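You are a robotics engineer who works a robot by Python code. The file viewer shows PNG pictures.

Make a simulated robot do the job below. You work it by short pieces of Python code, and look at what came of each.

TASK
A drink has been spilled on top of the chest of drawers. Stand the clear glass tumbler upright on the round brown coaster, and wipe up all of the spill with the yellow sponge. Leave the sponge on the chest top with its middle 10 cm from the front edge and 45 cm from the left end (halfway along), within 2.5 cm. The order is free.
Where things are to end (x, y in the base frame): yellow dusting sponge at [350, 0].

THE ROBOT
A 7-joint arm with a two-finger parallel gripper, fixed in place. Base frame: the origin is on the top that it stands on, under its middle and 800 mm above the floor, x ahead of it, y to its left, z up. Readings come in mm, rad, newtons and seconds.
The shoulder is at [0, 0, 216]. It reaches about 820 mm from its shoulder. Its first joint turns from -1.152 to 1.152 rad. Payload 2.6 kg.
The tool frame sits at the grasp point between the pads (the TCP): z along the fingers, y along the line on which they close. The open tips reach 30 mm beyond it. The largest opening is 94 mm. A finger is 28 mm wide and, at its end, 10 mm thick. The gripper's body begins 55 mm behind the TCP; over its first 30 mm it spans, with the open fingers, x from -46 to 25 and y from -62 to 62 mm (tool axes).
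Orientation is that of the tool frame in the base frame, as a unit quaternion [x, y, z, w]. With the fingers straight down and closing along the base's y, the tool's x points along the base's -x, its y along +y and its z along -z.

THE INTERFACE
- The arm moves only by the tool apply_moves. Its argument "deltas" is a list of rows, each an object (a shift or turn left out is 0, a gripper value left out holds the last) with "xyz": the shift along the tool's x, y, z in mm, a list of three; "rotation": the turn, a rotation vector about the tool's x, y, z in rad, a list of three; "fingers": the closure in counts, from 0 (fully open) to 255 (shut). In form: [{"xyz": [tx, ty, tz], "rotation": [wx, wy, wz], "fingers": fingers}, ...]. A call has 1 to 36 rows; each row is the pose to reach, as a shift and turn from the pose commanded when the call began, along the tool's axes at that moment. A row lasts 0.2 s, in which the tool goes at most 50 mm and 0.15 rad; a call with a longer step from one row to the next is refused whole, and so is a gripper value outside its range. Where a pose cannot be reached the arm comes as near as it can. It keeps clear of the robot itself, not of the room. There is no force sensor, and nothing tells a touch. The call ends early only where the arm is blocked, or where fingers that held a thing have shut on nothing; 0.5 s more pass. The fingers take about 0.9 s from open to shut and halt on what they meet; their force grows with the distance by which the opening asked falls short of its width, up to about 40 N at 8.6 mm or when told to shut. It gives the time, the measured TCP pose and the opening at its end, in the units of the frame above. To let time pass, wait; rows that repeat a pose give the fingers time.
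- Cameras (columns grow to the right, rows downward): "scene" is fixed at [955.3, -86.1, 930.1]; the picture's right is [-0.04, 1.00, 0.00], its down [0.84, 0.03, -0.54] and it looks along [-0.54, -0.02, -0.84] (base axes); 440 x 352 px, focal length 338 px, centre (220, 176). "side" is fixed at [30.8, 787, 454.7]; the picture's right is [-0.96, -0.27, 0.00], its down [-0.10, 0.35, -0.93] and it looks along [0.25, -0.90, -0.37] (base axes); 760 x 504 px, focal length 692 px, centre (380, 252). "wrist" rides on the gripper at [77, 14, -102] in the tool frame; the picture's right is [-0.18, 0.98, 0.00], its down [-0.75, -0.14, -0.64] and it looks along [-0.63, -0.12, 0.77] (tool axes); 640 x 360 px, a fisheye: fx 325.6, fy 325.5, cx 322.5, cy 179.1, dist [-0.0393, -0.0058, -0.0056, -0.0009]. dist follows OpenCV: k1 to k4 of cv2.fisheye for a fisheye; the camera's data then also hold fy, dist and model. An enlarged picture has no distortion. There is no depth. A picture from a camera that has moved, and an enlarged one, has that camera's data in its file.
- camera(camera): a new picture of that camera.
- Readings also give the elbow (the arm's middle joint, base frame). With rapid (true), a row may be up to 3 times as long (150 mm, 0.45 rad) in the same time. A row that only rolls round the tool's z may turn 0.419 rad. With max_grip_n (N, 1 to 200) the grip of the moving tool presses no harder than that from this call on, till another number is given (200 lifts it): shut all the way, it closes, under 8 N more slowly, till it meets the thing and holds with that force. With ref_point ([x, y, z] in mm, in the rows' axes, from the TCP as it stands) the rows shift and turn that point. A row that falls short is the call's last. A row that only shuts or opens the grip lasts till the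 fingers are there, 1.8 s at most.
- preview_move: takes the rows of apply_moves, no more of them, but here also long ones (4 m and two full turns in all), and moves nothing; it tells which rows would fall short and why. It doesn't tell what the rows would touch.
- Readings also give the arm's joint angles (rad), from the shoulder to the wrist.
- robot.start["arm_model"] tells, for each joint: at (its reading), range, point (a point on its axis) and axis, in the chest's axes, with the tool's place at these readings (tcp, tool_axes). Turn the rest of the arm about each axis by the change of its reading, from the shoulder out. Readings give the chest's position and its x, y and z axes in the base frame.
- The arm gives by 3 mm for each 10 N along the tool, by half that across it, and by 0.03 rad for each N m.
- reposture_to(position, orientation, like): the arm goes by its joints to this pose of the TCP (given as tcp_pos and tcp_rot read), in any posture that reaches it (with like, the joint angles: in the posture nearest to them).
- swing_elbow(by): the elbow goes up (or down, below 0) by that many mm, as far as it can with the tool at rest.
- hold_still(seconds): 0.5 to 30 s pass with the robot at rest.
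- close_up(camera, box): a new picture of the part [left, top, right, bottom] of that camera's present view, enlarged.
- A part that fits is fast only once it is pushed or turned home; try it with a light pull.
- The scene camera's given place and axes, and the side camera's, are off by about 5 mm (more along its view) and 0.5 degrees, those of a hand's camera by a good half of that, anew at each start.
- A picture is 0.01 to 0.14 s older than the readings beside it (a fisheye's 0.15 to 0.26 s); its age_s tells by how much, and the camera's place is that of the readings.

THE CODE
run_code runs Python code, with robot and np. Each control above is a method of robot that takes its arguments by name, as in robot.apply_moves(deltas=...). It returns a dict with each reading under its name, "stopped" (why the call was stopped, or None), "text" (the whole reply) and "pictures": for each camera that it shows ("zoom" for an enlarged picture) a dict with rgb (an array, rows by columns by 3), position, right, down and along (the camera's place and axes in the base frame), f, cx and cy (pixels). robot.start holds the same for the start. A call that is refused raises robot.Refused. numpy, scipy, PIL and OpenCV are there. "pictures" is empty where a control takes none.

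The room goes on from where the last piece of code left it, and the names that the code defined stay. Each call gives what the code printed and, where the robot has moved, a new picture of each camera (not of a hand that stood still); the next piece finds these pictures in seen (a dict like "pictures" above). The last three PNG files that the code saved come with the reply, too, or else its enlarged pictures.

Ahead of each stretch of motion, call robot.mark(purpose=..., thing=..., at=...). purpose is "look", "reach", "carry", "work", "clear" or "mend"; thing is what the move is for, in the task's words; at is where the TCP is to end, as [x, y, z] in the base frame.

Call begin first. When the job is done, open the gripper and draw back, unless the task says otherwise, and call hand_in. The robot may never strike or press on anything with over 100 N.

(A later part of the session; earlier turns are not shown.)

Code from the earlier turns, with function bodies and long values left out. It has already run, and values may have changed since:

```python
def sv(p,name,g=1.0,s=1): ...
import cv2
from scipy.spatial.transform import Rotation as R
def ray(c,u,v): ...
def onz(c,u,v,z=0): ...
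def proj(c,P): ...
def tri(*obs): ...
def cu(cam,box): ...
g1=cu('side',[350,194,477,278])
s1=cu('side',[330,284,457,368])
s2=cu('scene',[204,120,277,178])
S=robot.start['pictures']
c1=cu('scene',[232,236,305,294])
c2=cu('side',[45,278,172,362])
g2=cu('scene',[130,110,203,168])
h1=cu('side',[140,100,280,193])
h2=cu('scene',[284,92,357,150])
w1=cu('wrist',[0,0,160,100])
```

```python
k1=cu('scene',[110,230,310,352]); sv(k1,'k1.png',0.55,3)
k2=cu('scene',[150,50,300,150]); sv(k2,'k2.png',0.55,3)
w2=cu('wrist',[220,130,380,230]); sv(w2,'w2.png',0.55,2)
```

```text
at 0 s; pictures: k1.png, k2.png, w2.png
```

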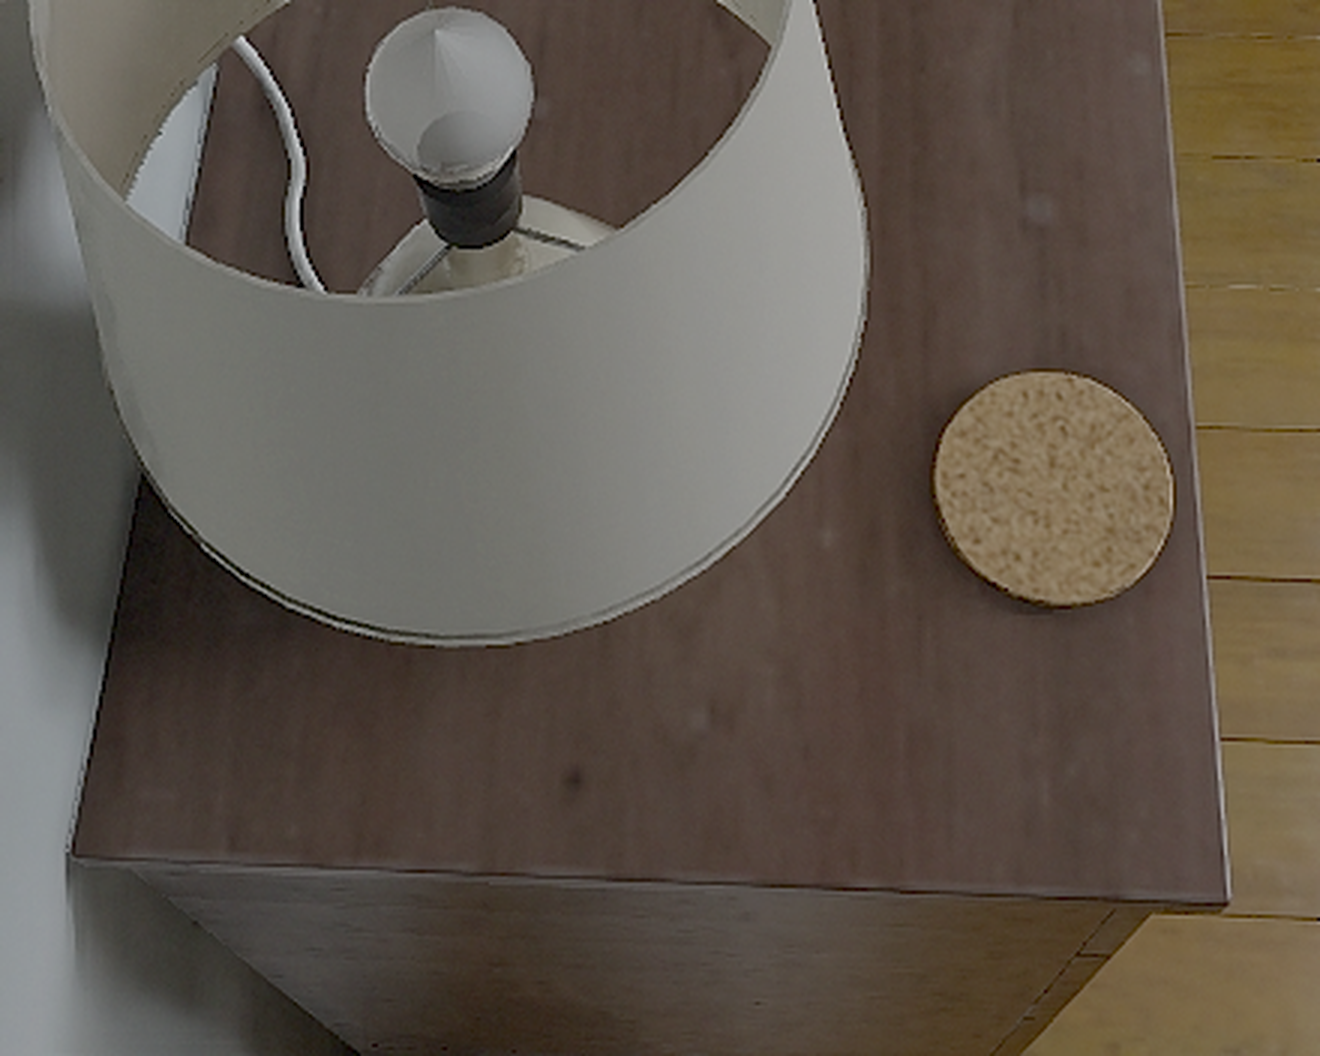

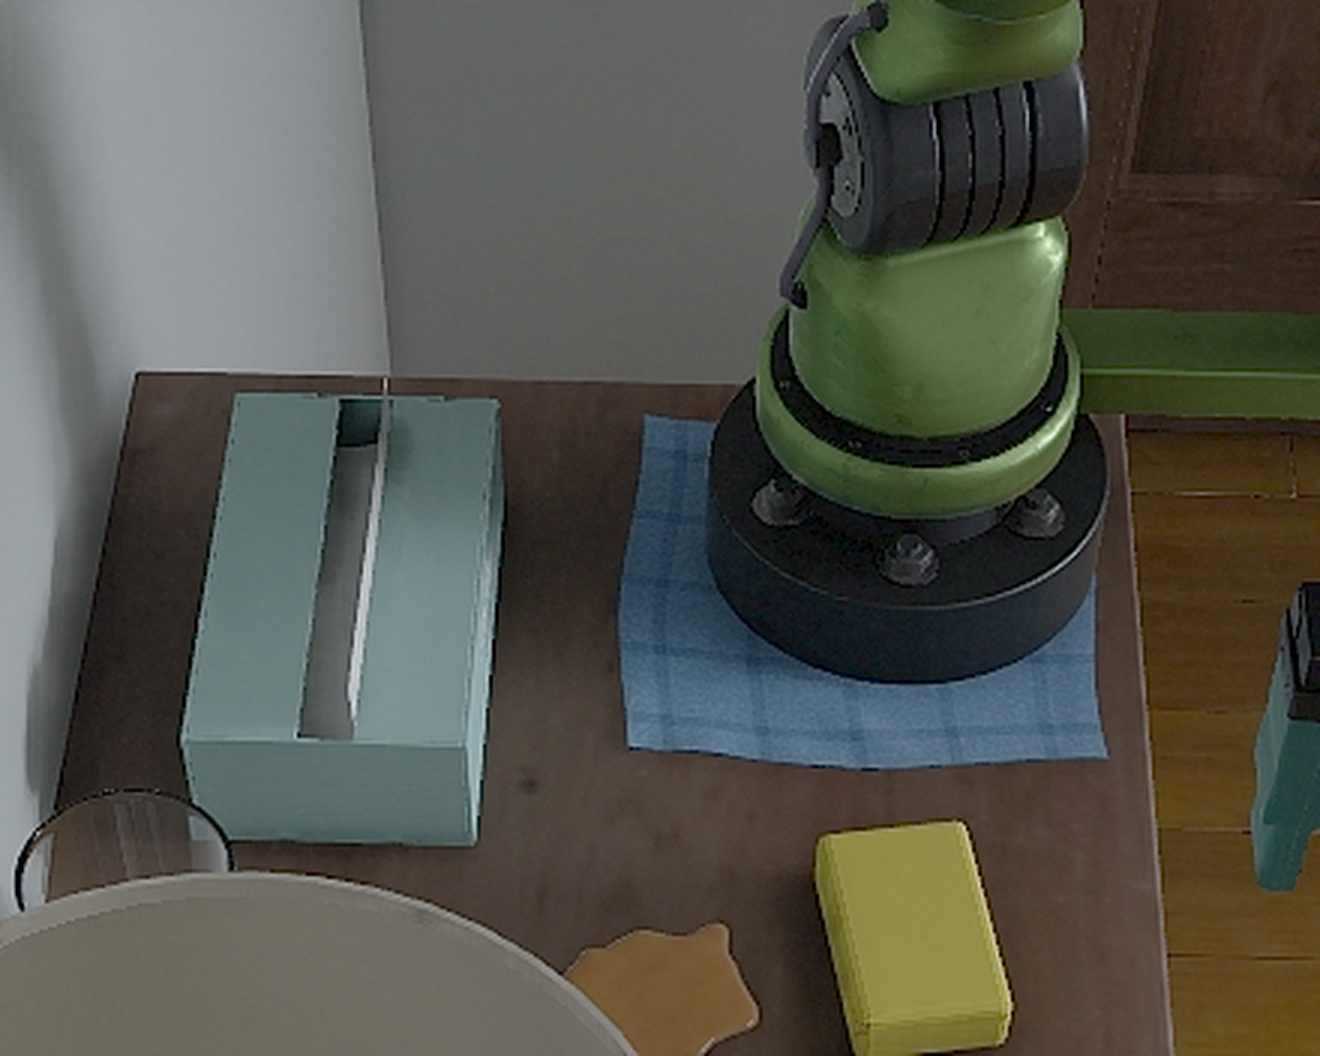

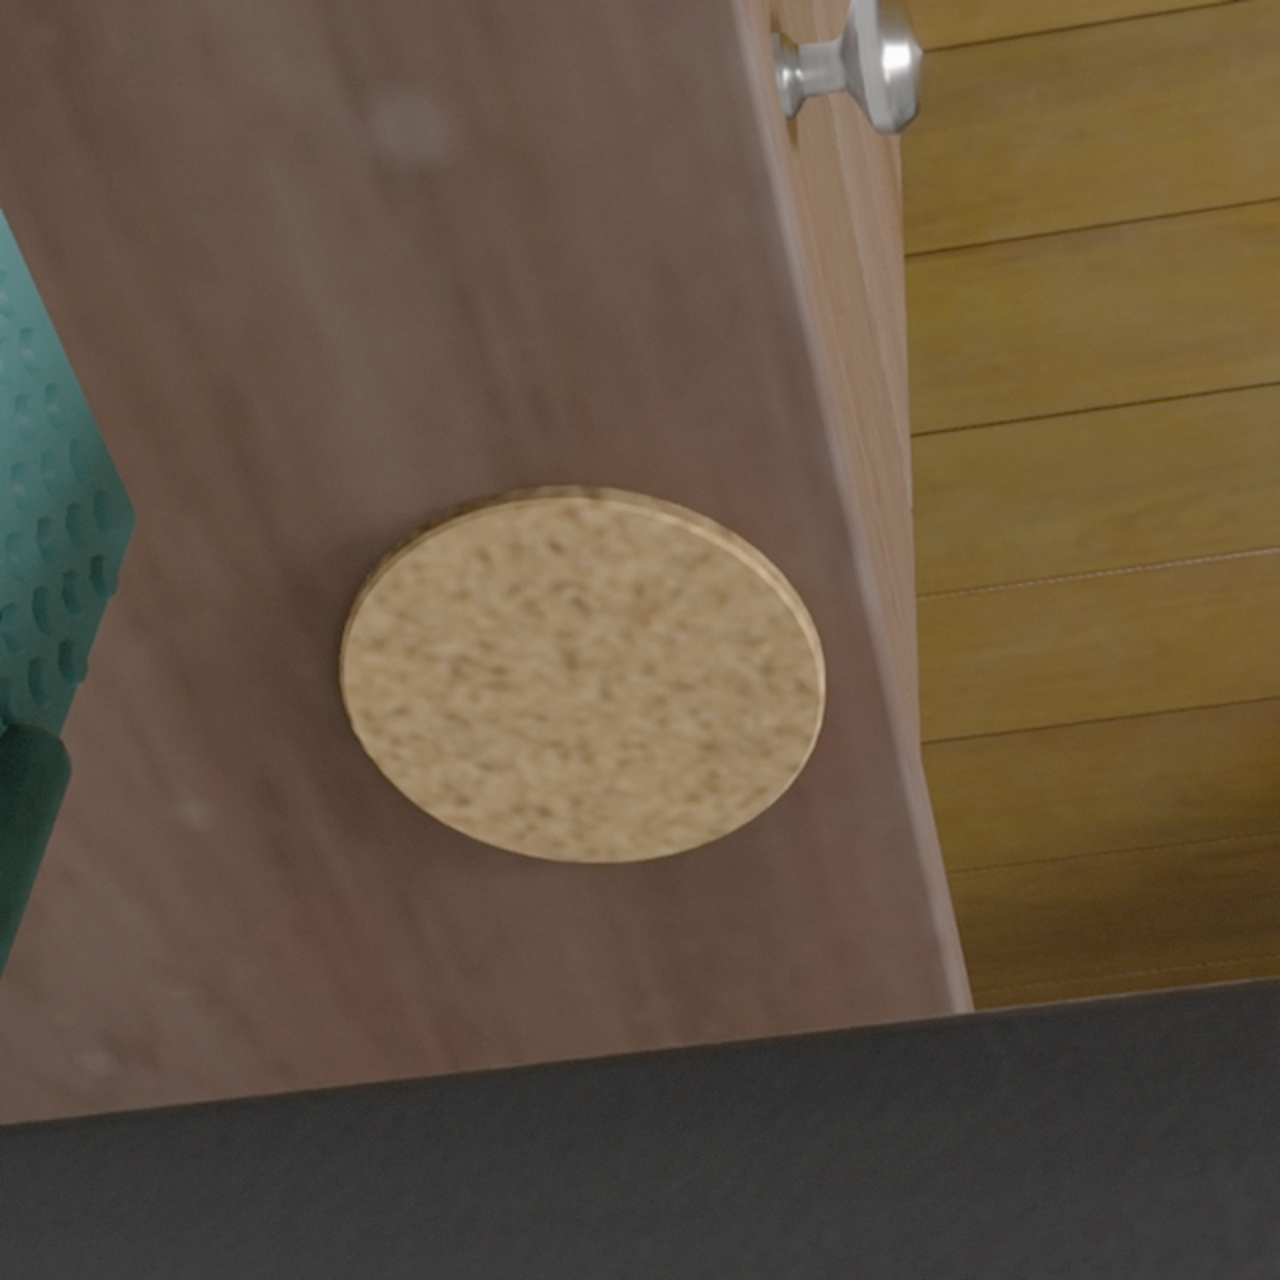

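```python
k3=cu('side',[0,200,260,372]); sv(k3,'k3.png',0.55,2)
k4=cu('side',[430,280,690,452]); sv(k4,'k4.png',0.55,2)
k5=cu('side',[20,0,430,290]); sv(k5,'k5.png',0.55,2)
```

```text
at 0 s; pictures: k3.png, k4.png, k5.png
```

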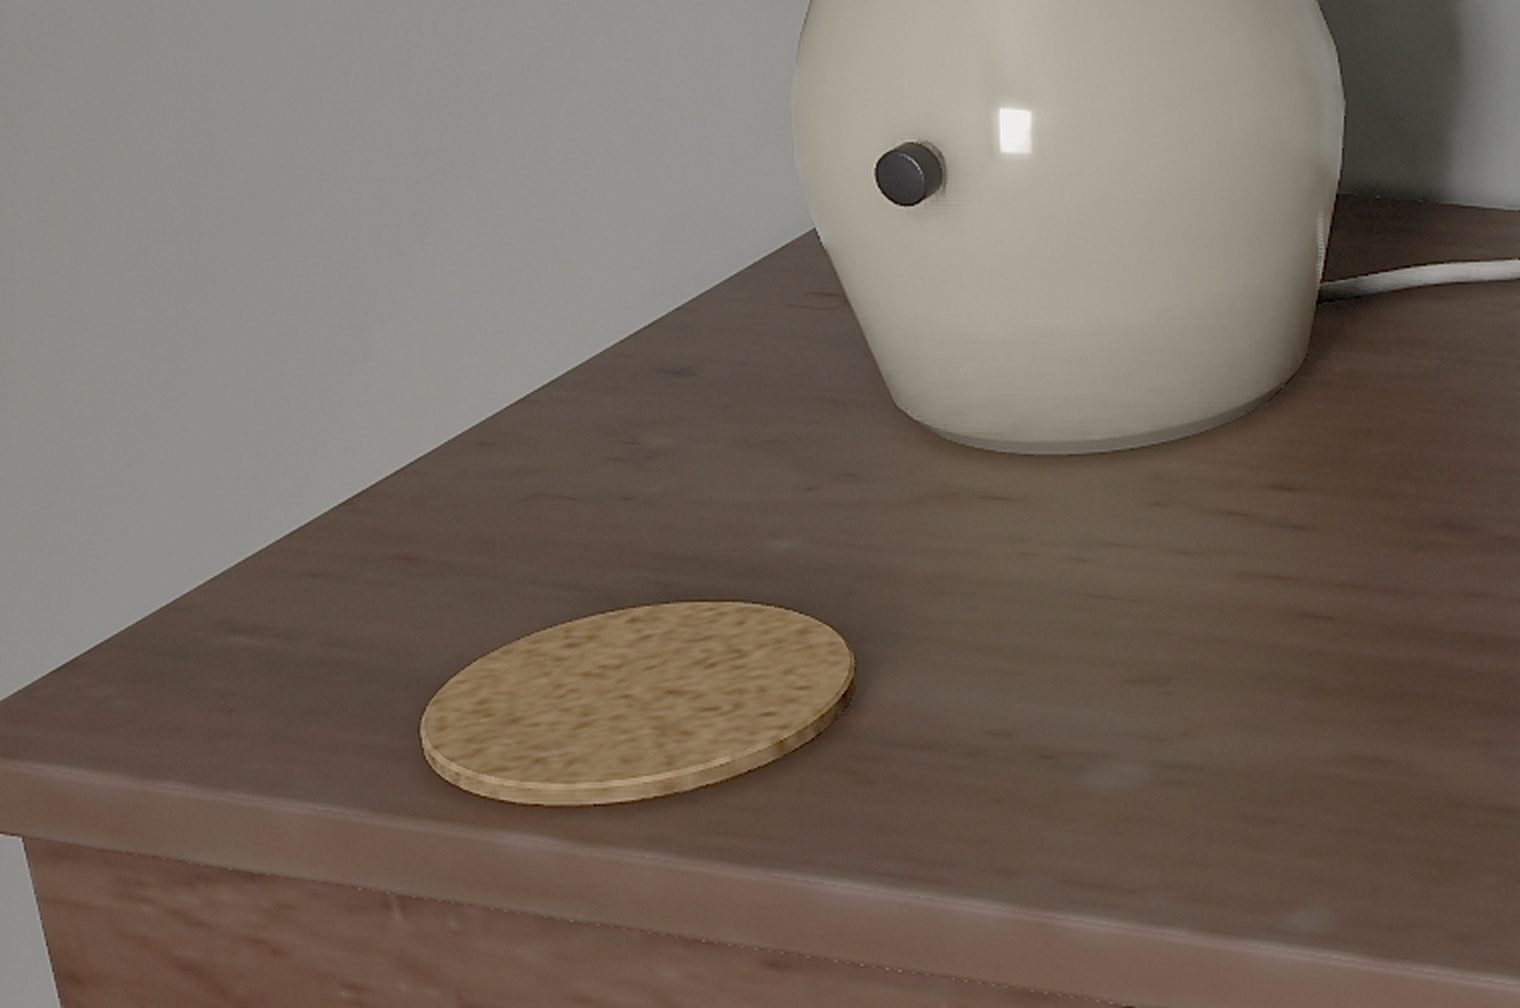

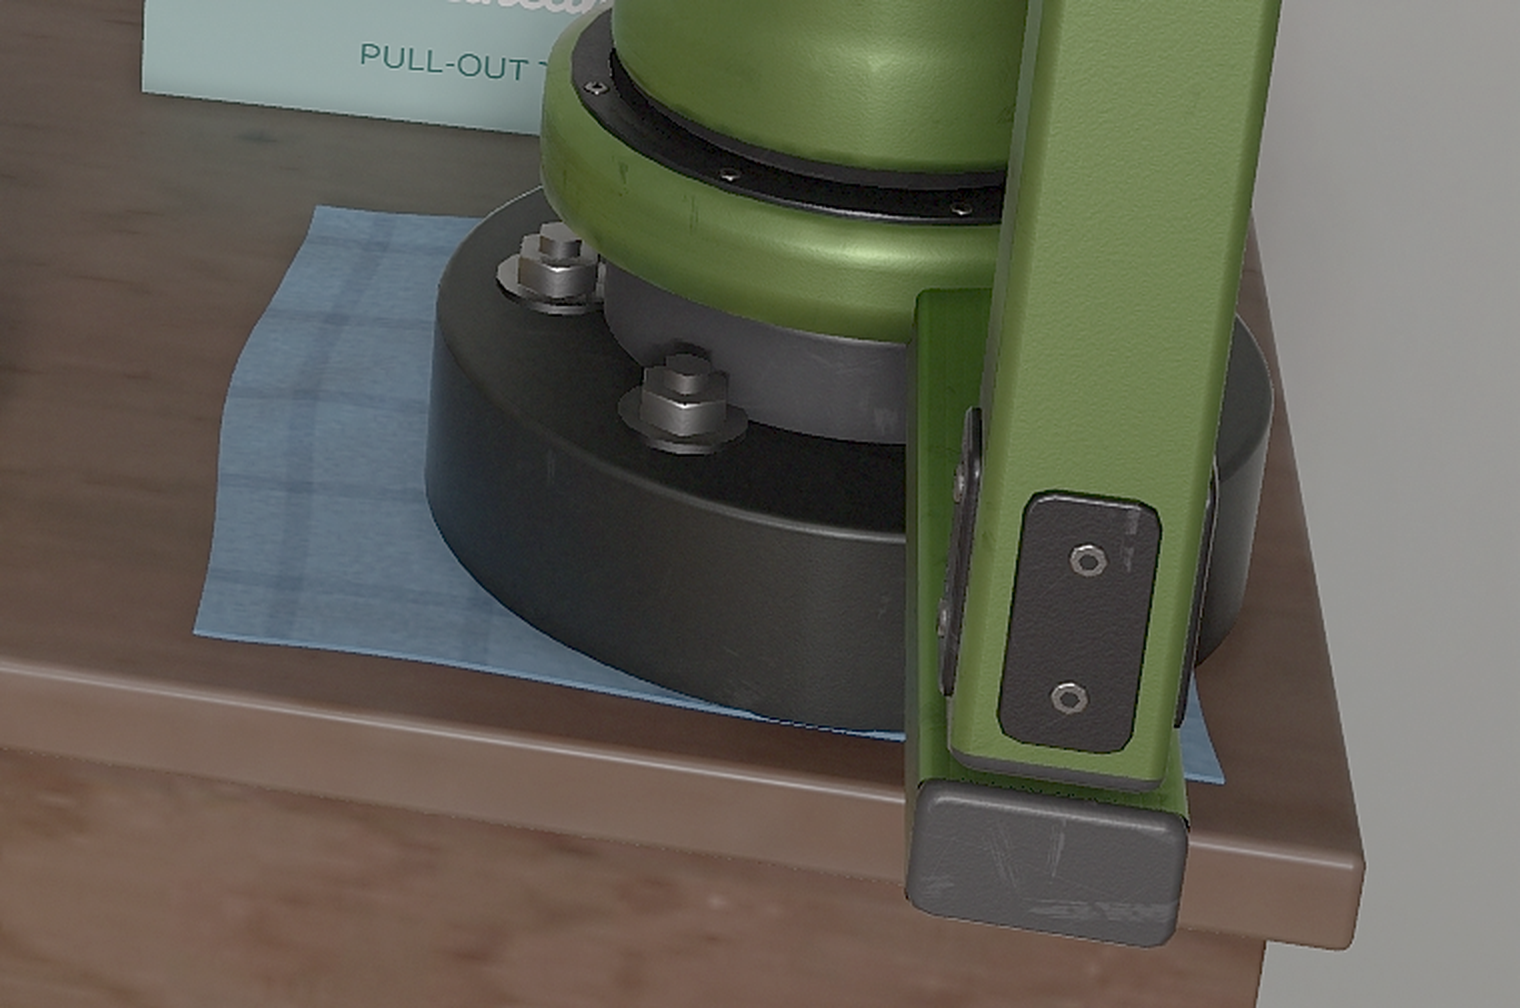

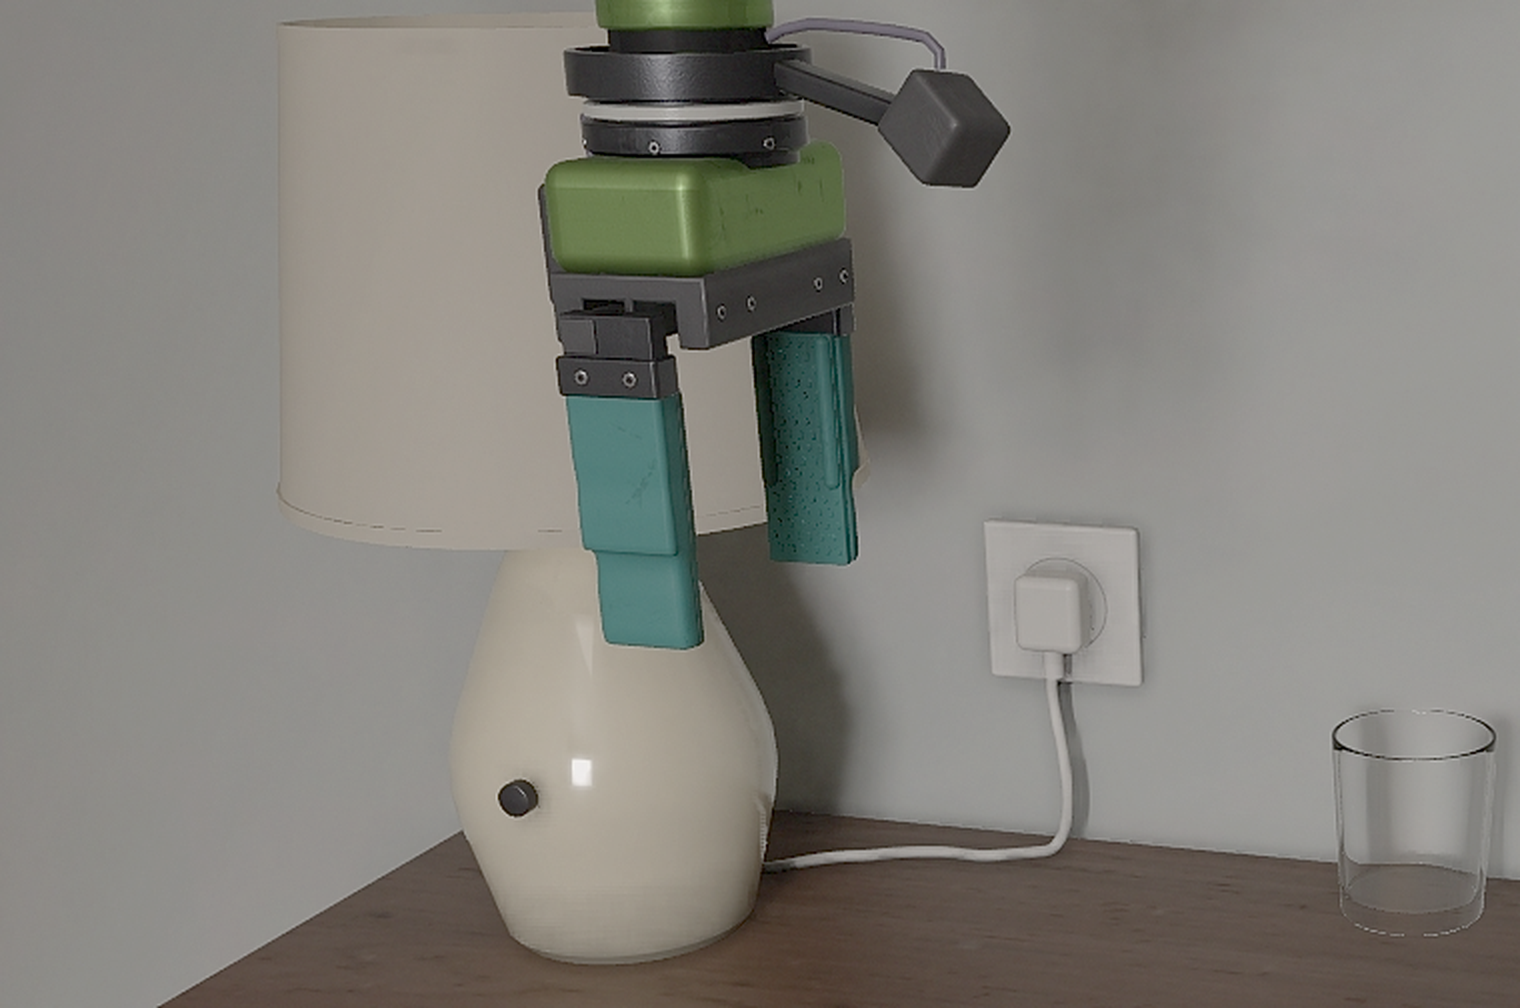

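```python
from scipy.optimize import least_squares
np.set_printoptions(precision=2,suppress=True)
def camname(c):
    p=np.array(c['position'])
    if np.linalg.norm(p-S['scene']['position'])<1: return 'scene'
    if np.linalg.norm(p-S['side']['position'])<1: return 'side'
    return 'wrist'
def corr(c,p):
    # p: 3 shift in camera axes (mm), 3 rot in camera axes
    M=np.stack([c['right'],c['down'],c['along']],1)
    d=dict(c); d['position']=np.array(c['position'])+M@p[:3]
    M2=M@R.from_rotvec(p[3:]).as_matrix()
    d['right'],d['down'],d['along']=M2.T
    return d
pts={ # name: (z or None, obs list (cam,u,v,scale), sigma mm)
'clA':(1,[(s2,316,92,3),(k4,316,205,2),(w1,533,318,2)],0.7),
'clB':(1,[(s2,1300,114,3),(k4,194,632,2),(w1,1114,78,2)],0.7),
'tb':(0,[(k2,475,847,3),(k4,142,92,2),(w1,555,635,2)],0.7),
'tt':(None,[(k2,467,743,3),(g1,1266,783,2),(w1,347,576,2)],0.8),
'tt2':(None,[(g2,735,256,3),(g1,1402,493,2),(w1,82,675,2)],0.8),
'sp':(0,[(k1,1040,208,3),(k3,1120,773,2),(w2,410,128,2)],1.2),
'sp2':(0,[(c1,65,680,3),(c2,1070,180,2),(w2,197,815,2)],1.2),
'knot':(0,[(s2,110,170,3),(k4,252,135,2),(w1,503,465,2)],1.2),
'cs1':(None,[(c1,697,293,3),(c2,1033,527,2),(w2,556,545,2)],0.5),
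'cs2':(None,[(c1,470,690,3),(c2,758,335,2),(w2,461,800,2)],1.5),
}
names=list(pts)
def perp(c,u,v,s,P):
    o,d=ray(c,(u+0.5)/s,(v+0.5)/s); w=P-o
    return w-d*(w@d)
T0=np.array(robot.start['tcp_pos'])
def unpack(x):
    cp={'scene':x[0:6],'side':x[6:12],'wrist':x[12:18]}
    return cp
def res(x):
    cp=unpack(x); r=[]
    C=lambda c: corr(c,cp[camname(c)])
    for k,(sp,sr) in {'scene':(4,0.006),'side':(4,0.006),'wrist':(2,0.005)}.items():
        r+=list(cp[k][:3]/np.array([sp,sp,sp*1.6]))+list(cp[k][3:]/sr)
    yb,ho,hw=x[18:21]
    for i,n in enumerate(names):
        P=x[21+3*i:24+3*i]; z,ob,sg=pts[n]
        if z is not None: r.append((P[2]-z)/0.4)
        for c,u,v,s in ob: r+=list(perp(C(c),u,v,s,P)/sg)
    for c,u,v,s,P in [(k1,1229,903,3,[800,100,-1]),(k1,73,855,3,[800,yb,-1]),(k2,136,373,3,[-100,yb,-1]),(k4,1360,855,2,[-100,100,-1])]:
        r+=list(perp(C(c),u,v,s,np.array(P))/1.5)
    for c,u,v,s,P in [(h2,235,897,3,[hw,-ho,-30]),(h2,925,915,3,[hw,ho,-30]),(h2,898,768,3,[-hw,ho,-30]),(h1,955,664,2,[hw,-ho,-30]),(h1,1196,681,2,[-hw,-ho,-30]),(h1,751,921,2,[-hw,ho,-30])]:
        r+=list(perp(C(c),u,v,s,T0+np.array(P))/1.0)
    r+=[(ho-47)/3,(hw-14)/1]
    return np.array(r)
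x0=np.r_[np.zeros(18),-350,47,14,np.concatenate([tri(*[(c,u/s,v/s) for c,u,v,s in pts[n][1]])[0] for n in names])]
sol=least_squares(res,x0,loss='soft_l1',x_scale='jac')
CP=unpack(sol.x)
for k in CP: print(k,CP[k][:3],np.degrees(CP[k][3:]))
print(sol.x[18:21]); 
for i,n in enumerate(names): print(n,sol.x[21+3*i:24+3*i])
print(res(sol.x))
C=lambda c: corr(c,CP[camname(c)])
def O(c,u,v,s,z=0): return onz(C(c),(u+.5)/s,(v+.5)/s,z)
def TR(*ob): return tri(*[(C(c),(u+.5)/s,(v+.5)/s) for c,u,v,s in ob])
def fitcirc(obs,x0,zfix=None):
    def f(x):
        z=x[2] if zfix is None else zfix
        return [np.linalg.norm(O(c,u,v,s,z)[:2]-x[:2])-x[3] for c,u,v,s in obs]+([x[2]-zfix] if zfix is not None else [])
    s=least_squares(f,x0); return s.x,s.fun
rim=[(g1,472,215,2),(g1,1041,220,2),(g1,755,121,2),(g1,755,298,2),(g2,390,550,3),(g2,635,356,3),(g2,845,515,3),(g2,470,410,3),(w1,132,915,2),(w1,175,888,2),(w1,410,1138,2),(w1,220,1048,2),(w1,350,970,2)]
print('rim',fitcirc(rim,[280,-290,90,38]))
print('base',fitcirc([(g1,504,810,2),(g1,995,815,2),(g1,750,905,2),(g1,600,885,2),(g1,900,886,2)],[280,-290,0,35],1))
co=[(c1,660,226,3),(c1,357,520,3),(c1,1009,565,3),(c1,700,866,3),(c2,323,555,2),(c2,920,296,2),(c2,1210,420,2),(c2,620,675,2),(w2,342,675,2),(w2,600,863,2),(w2,823,690,2),(w2,570,497,2)]
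print('coaster',fitcirc(co,[640,40,5,50]))
for n,ob in {'x+y+':[(s1,318,615,2),(s2,1100,620,3),(w1,1172,832,2)],'x+y-':[(s1,380,382,2),(s2,795,660,3),(w1,1055,893,2)],'x-y-':[(s1,1190,415,2),(s2,712,272,3),(w1,856,548,2)],'x-y+':[(s1,1170,645,2),(s2,1008,243,3),(w1,985,450,2)]}.items(): print(n,TR(*ob))
spill=np.array([O(w1,u,v,2) for u,v in [(860,705),(845,738),(800,742),(790,785),(776,795),(788,860),(818,920),(860,935),(903,953),(955,925),(958,890),(974,860),(930,800),(885,740)]]);print(spill)
```

```text
scene [1.86 0.43 4.08] [ 0.3  -0.21  0.06]
side [ 0.36  2.4  -7.42] [-0.    0.32  0.42]
wrist [ 2.28  0.95 -3.82] [ 0.05  0.17 -0.3 ]
[-346.79   47.91   13.76]
clA [ 123.51 -113.3     1.22]
clB [122.61  84.26   1.06]
tb [ 177.51 -173.24   -0.2 ]
tt [ 177.03 -174.01   60.33]
tt2 [ 177.02 -285.31   59.32]
sp [510.82  38.99  -0.02]
sp2 [664.76 -55.14  -0.06]
knot [ 144.31 -152.95    0.02]
cs1 [602.23  43.03   5.57]
cs2 [666.27   5.79   5.38]
[ 0.46  0.11  0.64  0.88 -0.62  0.17  0.09  0.6  -1.16 -0.01  0.94  1.23
  1.14  0.47 -1.19  0.18  0.58 -1.04  0.55  0.18 -0.29 -0.15 -0.12  0.54
 -1.11 -0.07 -0.1   0.1   0.15  0.2  -0.33 -0.24 -0.13 -0.02 -0.   -0.06
  0.35 -0.03 -0.5  -0.42  0.29  0.33  0.45 -0.09  0.34 -0.02 -0.19  0.16
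  0.35 -0.04 -0.31 -0.23 -0.28  0.61 -0.11  0.3  -0.25 -0.04  0.04  0.03
  0.1   0.1  -0.23 -0.06 -0.14  0.2  -0.06 -0.18 -0.09  0.07  0.42  0.14
  0.21 -0.22 -0.04 -0.1  -0.15 -0.29  0.13  0.09  0.63  0.19  0.52 -0.29
 -0.31 -0.09  0.04 -0.02  0.51 -0.02 -0.67  0.03 -0.23  0.7  -0.56  0.13
  0.19 -0.03 -0.08 -0.41 -0.33  0.03  0.19  0.36  0.05  0.08 -0.06 -0.03
 -0.15 -0.14  0.04  0.07  0.21 -0.01 -0.39  0.06  0.08  0.14  0.21 -0.08
 -0.57 -0.21  0.71 -0.3  -0.04  0.14  0.16  0.09 -0.11  0.22  0.21 -0.1
 -0.31 -0.1   0.23  0.07  0.07 -0.11  0.43  0.2   0.04  0.1   0.14 -0.27
  0.3  -0.24]
rim (array([ 270.47, -290.35,   91.81,   39.86]), array([ 0.1 ,  0.34,  0.72, -0.46,  0.75,  0.04, -0.5 ,  0.36, -0.66,
       -0.26, -0.45, -1.22,  1.23]))
base (array([ 269.99, -288.88,    1.  ,   35.43]), array([-0.14,  0.15,  0.02,  0.23, -0.27,  0.  ]))
coaster (array([641.01,  38.91,   5.08,  50.  ]), array([-0.04, -0.27,  0.11,  0.24, -0.03, -0.01,  0.03, -0.12, -0.12,
        0.19, -0.4 ,  0.42]))
x+y+ (array([271.02,  36.97,  26.64]), [np.float64(0.8958269043333736), np.float64(0.7962523904418353), np.float64(1.6355290851574016)])
x+y- (array([280.56, -19.29,  25.71]), [np.float64(0.6975502587858112), np.float64(0.38446377431648754), np.float64(0.8662895078416446)])
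x-y- (array([188.83, -34.6 ,  26.14]), [np.float64(0.321847255618227), np.float64(0.23465240009188723), np.float64(0.43832191945990423)])
x-y+ (array([180.07,  21.09,  27.41]), [np.float64(0.561680527344741), np.float64(1.0471502797480439), np.float64(0.7773937161210621)])
[[ 213.67  -73.59    0.  ]
 [ 220.43  -86.05    0.  ]
 [ 218.17 -104.6     0.  ]
 [ 228.09 -118.37   -0.  ]
 [ 229.61 -126.45    0.  ]
 [ 248.01 -137.79    0.  ]
 [ 268.08 -140.8     0.  ]
 [ 276.2  -126.07    0.  ]
 [ 285.57 -111.33    0.  ]
 [ 280.76  -80.99    0.  ]
 [ 270.11  -71.77   -0.  ]
 [ 262.44  -58.51    0.  ]
 [ 242.37  -64.67    0.  ]
 [ 223.78  -70.74    0.  ]]
at 0 s; pictures: none, as the robot has not moved
```

```python
a1=cu('scene',[225,0,400,150]); sv(a1,'a1.png',0.55,3)
a2=cu('scene',[90,120,290,300]); sv(a2,'a2.png',0.55,3)
w3=cu('wrist',[0,120,150,270]); sv(w3,'w3.png',0.55,2)
```

```text
at 0 s; pictures: a1.png, a2.png, w3.png
```

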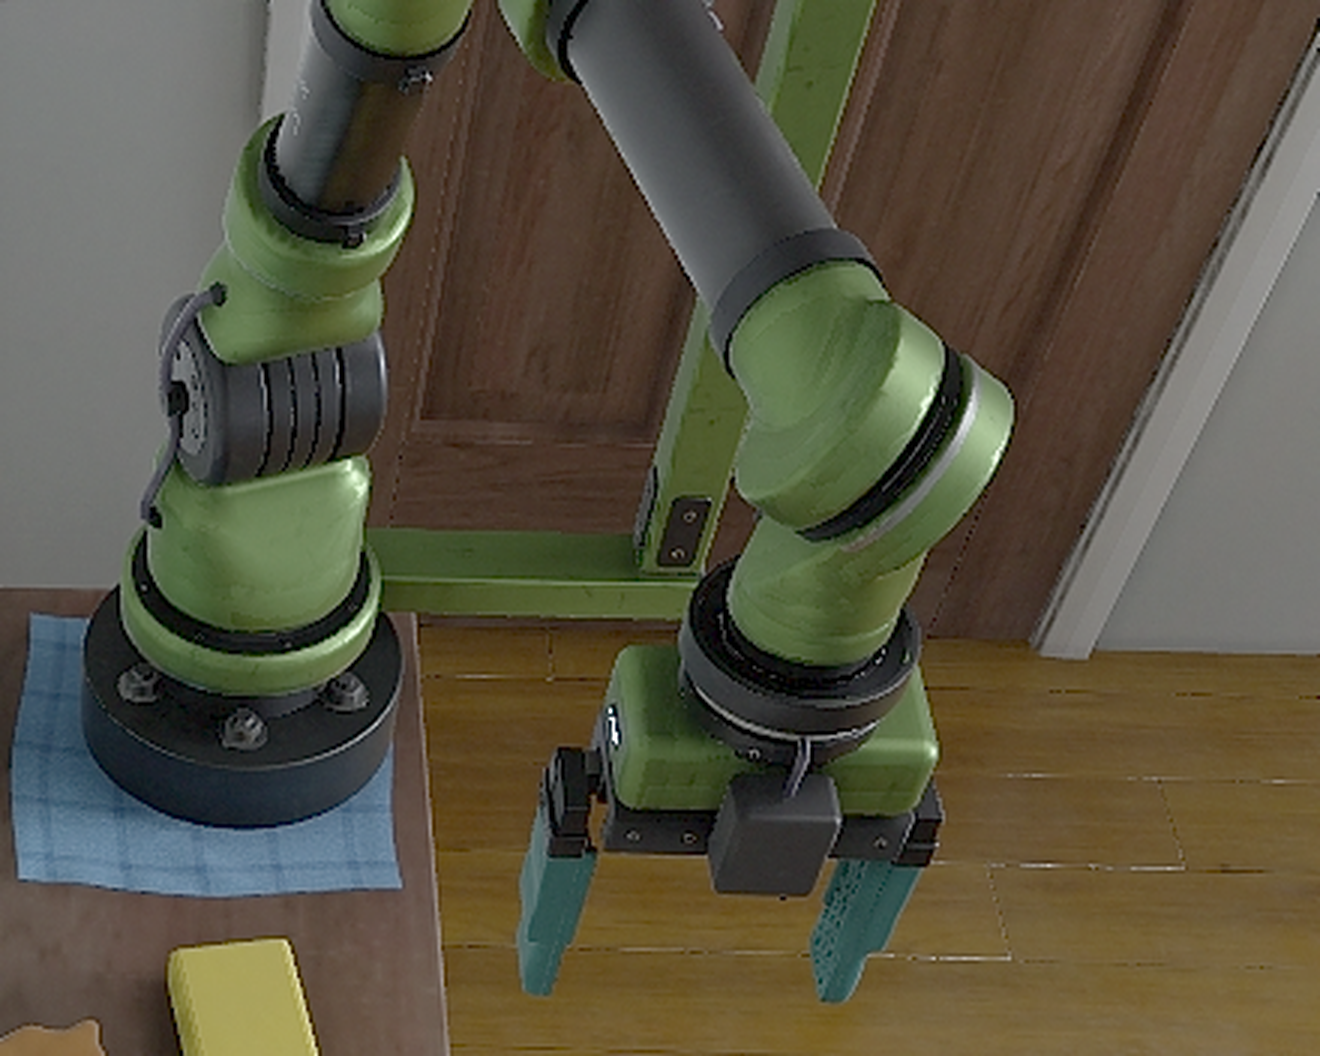

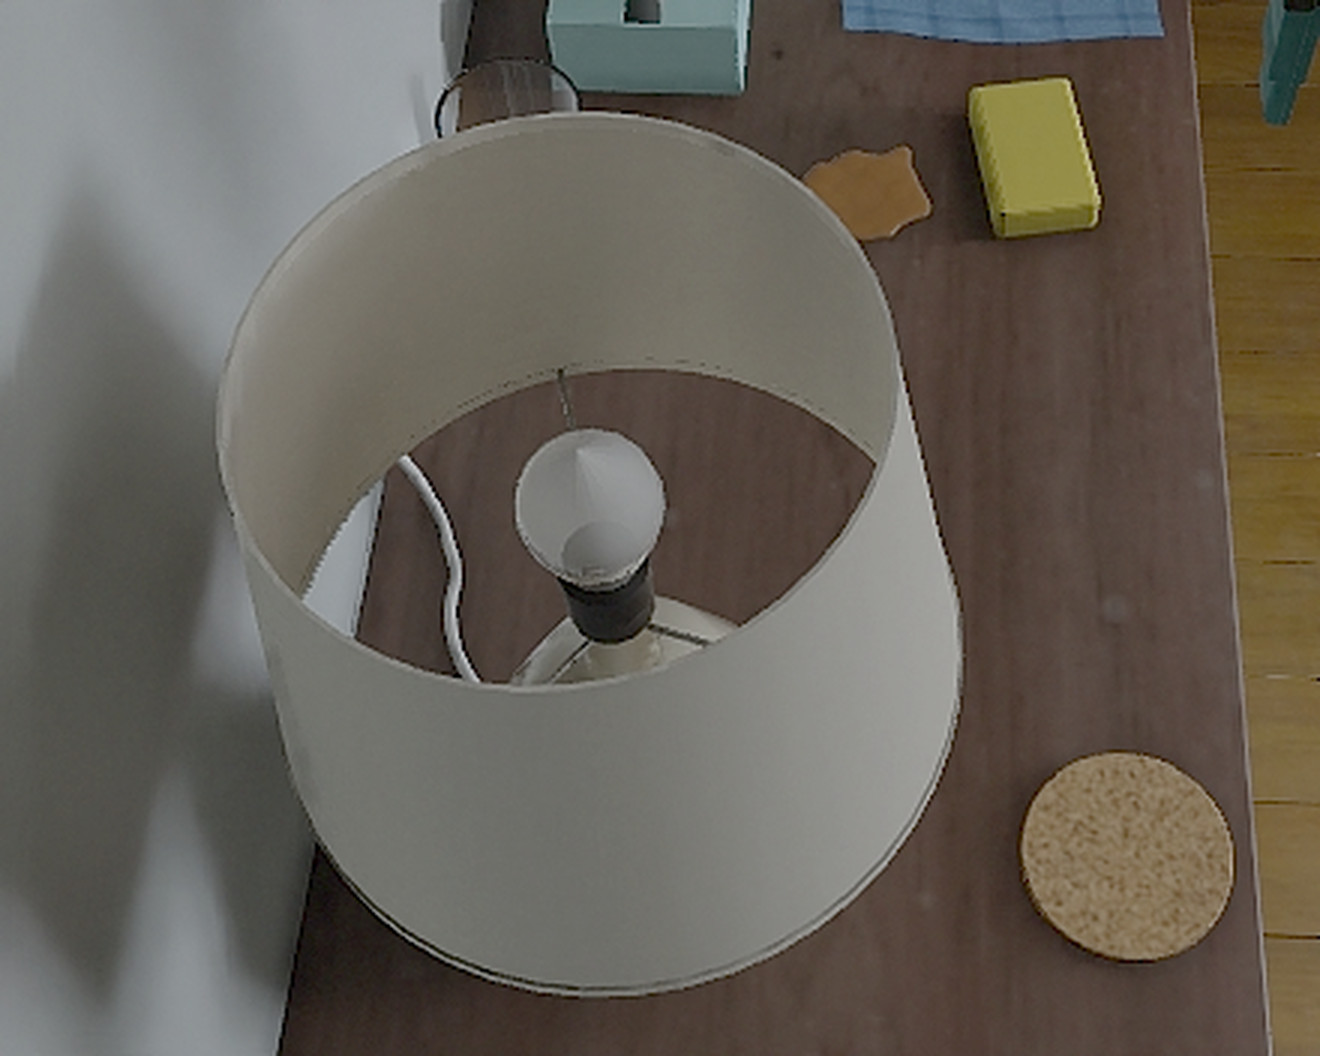

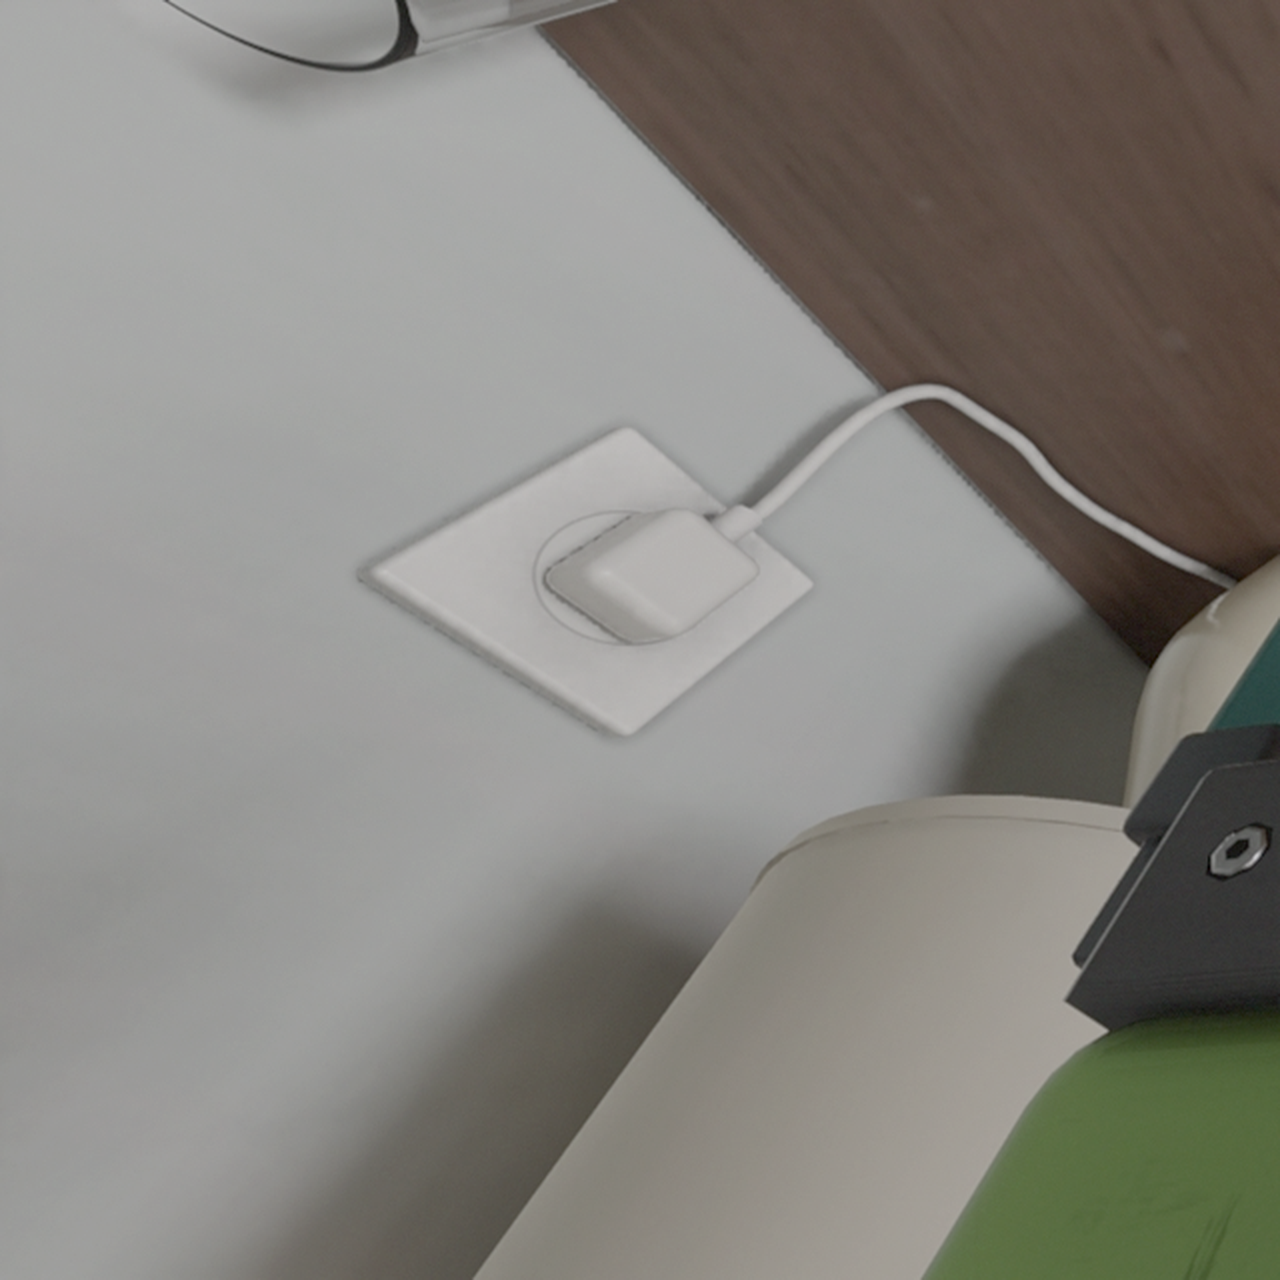

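```python
print('socket',TR((w3,372,573,2),(k5,1136,529,2)),TR((w3,625,736,2),(k5,985,520,2)),TR((w3,627,428,2),(k5,1141,686,2)))
top=[(a2,218,420,3),(a2,590,112,3),(a2,901,375,3),(a2,530,693,3),(a2,300,603,3),(a2,800,178,3)]
for z in [400,410,420,430,440]:
    x,f=fitcirc(top,[640,-190,z,110],z)
    th=np.linspace(0,6.28,200); P=np.c_[x[0]+x[3]*np.cos(th),x[1]+x[3]*np.sin(th),th*0+z]
    p=proj(C(k5),P)*2
    print(z,x,p[:,0].min(),p[:,1].min(),p[:,1].max())
bot=[(a2,600,997,3),(a2,963,660,3),(a2,650,368,3),(a2,320,850,3),(a2,850,900,3)]
for z in [190,200,210,220]:
    x,f=fitcirc(bot,[640,-190,z,110],z)
    th=np.linspace(0,6.28,200); P=np.c_[x[0]+x[3]*np.cos(th),x[1]+x[3]*np.sin(th),th*0+z]
    p=proj(C(k5),P)*2
    print(z,x,p[:,0].min(),p[:,0].max(),p[:,1].max())
R0=R.from_quat([0,1,0,0])
def ori(yaw,tilt=0):
    # yaw about base z from the start orientation; tilt about tool y
    return R.from_euler('z',yaw)*R0*R.from_euler('y',tilt)
cur={'p':np.array(robot.start['tcp_pos'],float),'R':R.from_quat(robot.start['tcp_rot'])}
def rows(poses,p0=None,r0=None):
    p0=cur['p'] if p0 is None else p0; r0=cur['R'] if r0 is None else r0
    out=[]
    for q in poses:
        d={'xyz':[float(a) for a in r0.inv().apply(np.array(q[0])-p0)],'rotation':[float(a) for a in (r0.inv()*q[1]).as_rotvec()]}
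        if len(q)>2 and q[2] is not None: d['fingers']=int(q[2])
        out.append(d)
    return out
G=ori(-np.pi/2)
print(G.as_matrix())
pv=robot.preview_move(deltas=rows([([270,-280,170],G),([270,-290,80],G),([290,-240,130],G),([450,20,130],ori(-np.pi/4)),([641,39,130],ori(0)),([641,39,85],ori(0)),([641,39,160],ori(0)),([230,1,100],ori(0.165)),([230,1,38],ori(0.165)),([250,-100,38],ori(0.165))]))
print(pv)
```

```text
socket (array([ 427.98, -341.69,  171.75]), [np.float64(0.4923113227601332), np.float64(0.4923113227602945)]) (array([ 508.78, -339.9 ,  172.47]), [np.float64(0.21751312789062974), np.float64(0.21751312789058982)]) (array([ 428.95, -345.29,   87.64]), [np.float64(0.33708893967633863), np.float64(0.33708893967630854)])
400 [ 628.05 -183.92  400.    106.29] 304.1766088183597 57.31066719856517 84.16229431656905
410 [ 634.23 -182.03  410.    104.27] 290.03226324034995 35.319129033788954 57.23194858035242
420 [ 640.41 -180.14  420.    102.25] 275.79901032418877 13.101421727208958 30.195300689269743
430 [ 646.59 -178.25  430.    100.23] 261.4510961647202 -9.353576806009073 3.0594354127156294
440 [ 652.77 -176.35  440.     98.21] 246.99912277180624 -32.07041786263153 -24.154037484513196
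190 [ 629.   -184.82  190.    135.82] 306.2058999966657 911.2116338186106 620.4447790896344
200 [ 633.41 -183.45  200.    133.97] 296.71361474732544 896.1533056562869 595.9768167426205
210 [ 637.81 -182.09  210.    132.13] 287.165004283691 880.9874626287394 571.4066997498531
220 [ 642.22 -180.72  220.    130.28] 277.55956578264 865.7129491422936 546.733787019278
[[-0.  1.  0.]
 [ 1.  0.  0.]
 [ 0.  0. -1.]]
{'stopped': None, 'text': 'would fall short: row 5, 6, 7 (row 5: the arm is stretched; short by 31.0 mm and 0.122 rad; another posture of the arm reaches the last pose)', 'would fall short': 'row 5, 6, 7 (row 5: the arm is stretched; short by 31.0 mm and 0.122 rad; another posture of the arm reaches the last pose)', 'pictures': {}}
at 0 s; pictures: scene, wrist, side
```

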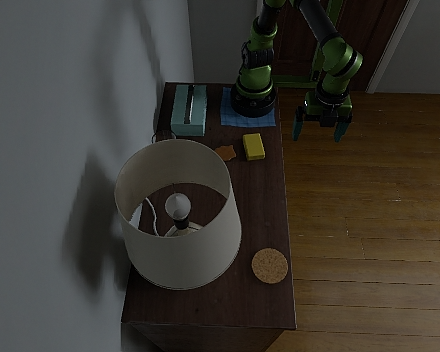

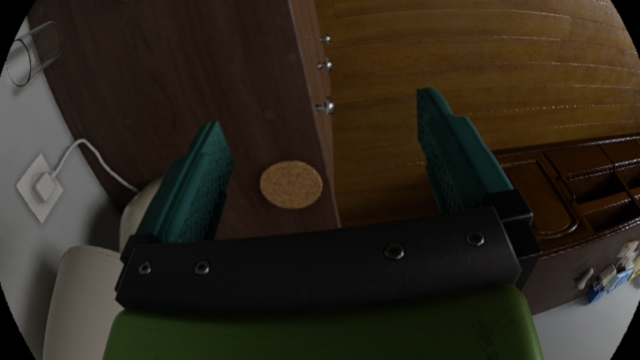

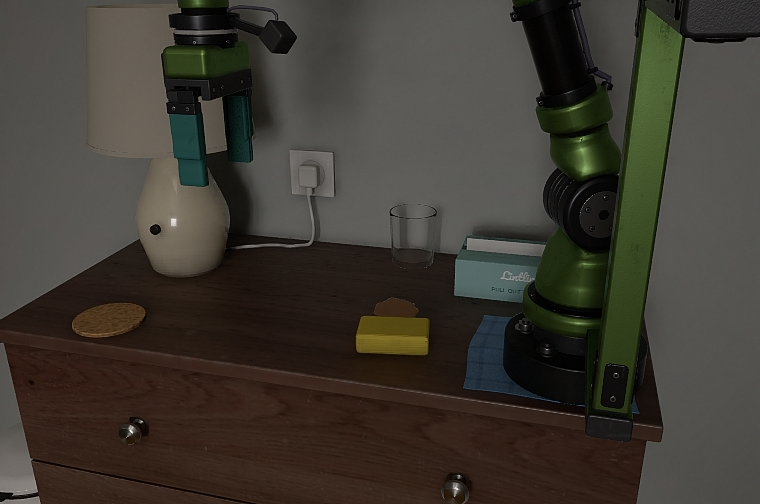

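```python
from scipy.interpolate import BSpline
def curve(ctrl,vmax=38,wmax=0.12,nmin=3,ramp=0.3):
    """ctrl: rows [x,y,z,yaw,tilt]; clamped B-spline, eased; returns rows (without the start)"""
    ctrl=np.array(ctrl,float); n=len(ctrl); k=min(3,n-1)
    t=np.r_[np.zeros(k),np.linspace(0,1,n-k+1),np.ones(k)]
    u=np.linspace(0,1,2001); P=BSpline(t,ctrl,k)(u)
    d=np.diff(P,axis=0); ds=np.maximum(np.linalg.norm(d[:,:3],axis=1)/vmax,np.linalg.norm(d[:,3:],axis=1)/wmax)+1e-9
    s=np.r_[0,np.cumsum(ds)]
    N=max(nmin,int(np.ceil(s[-1]/(1-ramp))))
    tt=np.linspace(0,1,2001); v=np.minimum(1,np.minimum(tt,1-tt)/ramp); sc=np.r_[0,np.cumsum((v[1:]+v[:-1])/2)]; sc/=sc[-1]
    si=np.interp(np.arange(1,N+1)/N,tt,sc)*s[-1]
    return np.stack([np.interp(si,s,P[:,j]) for j in range(5)],1)
def poses(W,f=None):
    return [(w[:3],ori(w[3],w[4]),(f[i] if isinstance(f,(list,np.ndarray)) else f)) for i,w in enumerate(W)]
cur['w']=np.r_[cur['p'],0,0]
def go(W,f=None,**kw):
    W=np.array(W,float); ps=poses(W,f)
    r=robot.apply_moves(deltas=rows(ps),**kw)
    cur['p']=W[-1,:3].copy();cur['R']=ps[-1][1];cur['w']=W[-1].copy()
    print(r['text'])
    print('err',np.array(r['tcp_pos'])-cur['p'],np.degrees((R.from_quat(r['tcp_rot'])*cur['R'].inv()).as_rotvec()))
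    return r
TL=-np.radians(25)
print(ori(-np.pi/2,TL).as_matrix(),ori(0,TL).as_matrix())
AM=robot.start['arm_model']
def fk(q):
    Rm=R.identity();t=np.zeros(3);ptsq=[];ax=[]
    for i in range(7):
        a=np.array(AM['axis'][i]);p=np.array(AM['point'][i])
        ptsq.append(Rm.apply(p)+t+[0,0,216.3]);ax.append(Rm.apply(a))
        Ri=R.from_rotvec(a*(q[i]-AM['at'][i]))
        t=t+Rm.apply(p-Ri.apply(p));Rm=Rm*Ri
    return Rm.apply(AM['tcp'])+t+[0,0,216.3],Rm*R0,ptsq,ax
def ik(p,Rr,q0):
    f=lambda q:(lambda F:np.r_[F[0]-p,200*(F[1]*Rr.inv()).as_rotvec(),3*(q-q0),3*q[2]])(fk(q))
    return least_squares(f,q0).x
Y=-np.pi/2
W1=curve([cur['w'],[330,-40,260,Y*0.55,TL*0.45],[270,-228,213,Y,TL],[270,-264.6,134.4,Y,TL]],vmax=42,wmax=0.135)
W2=curve([[270,-290,80,Y,TL],[270,-288,125,Y,TL],[290,-190,140,Y*0.85,TL],[400,10,140,Y*0.25,TL],[590,39,135,0,TL],[641,39,135,0,TL],[641,39,100,0,TL]],vmax=36,wmax=0.11,ramp=0.22)
print(len(W1),len(W2))
q=np.array(AM['at'])
for w in np.r_[W1,W2][::2]:
    q=ik(w[:3],ori(w[3],w[4]),q);F=fk(q);print(w,q,F[2][5],F[3][5])
print(robot.preview_move(deltas=rows(poses(np.r_[W1[1::2],[[270,-290,80,Y,TL]],W2[::2],[[641,39,84,0,TL],[612,39,150,0,TL]]])))['text'])
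```

```text
[[-0.    1.    0.  ]
 [ 0.91  0.   -0.42]
 [-0.42  0.   -0.91]] [[-0.91  0.    0.42]
 [ 0.    1.    0.  ]
 [-0.42  0.   -0.91]]
19 24
[390.89 133.3  290.49  -0.01  -0.  ] [-0.34  0.24 -0.02  1.48 -0.51  1.7  -0.18] [390.38 133.31 490.49] [ 0.17  0.85 -0.5 ]
[384.4  114.73 287.16  -0.1   -0.02] [-0.31  0.19 -0.02  1.56 -0.5   1.64 -0.1 ] [379.74 115.21 487.11] [ 0.18  0.85 -0.5 ]
[371.23  76.7  279.96  -0.28  -0.07] [-0.26  0.1  -0.04  1.7  -0.48  1.53  0.06] [358.43  80.42 479.52] [ 0.22  0.84 -0.5 ]
[352.51  21.63 268.45  -0.53  -0.13] [-0.17 -0.   -0.07  1.86 -0.48  1.4   0.27] [330.11  34.86 466.76] [ 0.29  0.8  -0.53]
[332.98 -37.29 254.26  -0.79  -0.2 ] [-0.06 -0.08 -0.08  1.99 -0.52  1.28  0.47] [305.05  -9.2  450.31] [ 0.35  0.75 -0.57]
[313.06 -99.45 236.27  -1.04  -0.27] [ 0.08 -0.1  -0.1   2.09 -0.58  1.17  0.67] [285.98 -53.07 428.93] [ 0.39  0.67 -0.63]
[ 292.75 -166.43  211.1    -1.3    -0.35] [ 0.23 -0.06 -0.12  2.15 -0.65  1.03  0.89] [ 274.2  -100.79  399.12] [ 0.4   0.59 -0.7 ]
[ 276.42 -227.09  176.92   -1.49   -0.41] [ 0.37  0.05 -0.13  2.17 -0.73  0.88  1.1 ] [ 270.31 -147.43  360.28] [ 0.35  0.54 -0.77]
[ 270.52 -257.38  146.85   -1.56   -0.43] [ 0.46  0.15 -0.12  2.17 -0.78  0.77  1.22] [ 270.01 -173.23  328.3 ] [ 0.29  0.53 -0.8 ]
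[ 270.   -264.6   134.4    -1.57   -0.44] [ 0.51  0.19 -0.09  2.17 -0.8   0.72  1.27] [ 270.   -180.07  315.66] [ 0.26  0.54 -0.8 ]
[ 270.33 -287.86   92.97   -1.57   -0.44] [ 0.57  0.33 -0.09  2.15 -0.85  0.57  1.38] [ 270.02 -203.34  274.25] [ 0.17  0.56 -0.81]
[ 276.35 -262.33  120.99   -1.5    -0.44] [ 0.55  0.22 -0.03  2.18 -0.83  0.65  1.29] [ 270.48 -177.98  302.24] [ 0.2   0.56 -0.8 ]
[ 294.85 -203.32  134.51   -1.32   -0.44] [ 0.45  0.12  0.04  2.26 -0.83  0.67  1.25] [ 273.61 -121.51  315.76] [ 0.13  0.58 -0.8 ]
[ 318.16 -147.34  138.01   -1.1    -0.44] [ 0.33  0.08  0.08  2.29 -0.82  0.66  1.2 ] [280.11 -71.85 319.26] [ 0.04  0.61 -0.79]
[344.53 -98.51 139.34  -0.89  -0.44] [ 0.21  0.09  0.1   2.27 -0.79  0.63  1.13] [291.4  -32.76 320.59] [-0.02  0.62 -0.78]
[376.18 -54.41 139.6   -0.68  -0.44] [ 0.11  0.14  0.12  2.21 -0.76  0.6   1.01] [310.35  -1.35 320.84] [-0.06  0.64 -0.76]
[417.64 -15.3  139.09  -0.47  -0.44] [ 0.05  0.23  0.13  2.09 -0.69  0.58  0.83] [342.08  22.67 320.33] [-0.06  0.69 -0.72]
[477.45  15.06 137.88  -0.26  -0.44] [ 0.05  0.38  0.17  1.88 -0.6   0.59  0.55] [395.72  36.85 319.11] [-0.    0.76 -0.65]
[545.14  30.9  136.36  -0.11  -0.44] [ 0.06  0.57  0.2   1.59 -0.52  0.68  0.27] [461.04  40.04 317.59] [ 0.09  0.83 -0.55]
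[608.94  37.57 133.95  -0.02  -0.44] [ 0.03  0.77  0.18  1.25 -0.47  0.82  0.03] [524.36  39.23 315.18] [ 0.2   0.86 -0.47]
[639.43  38.99 113.06  -0.    -0.44] [ 0.    0.9   0.14  1.07 -0.43  0.87 -0.05] [554.87  39.01 294.3 ] [ 0.25  0.86 -0.44]
[641.    39.   100.     0.    -0.44] [-0.02  0.92  0.1   1.07 -0.38  0.84 -0.06] [556.48  39.01 281.26] [ 0.26  0.86 -0.43]
every row is in reach
at 0 s; pictures: scene, wrist, side
```

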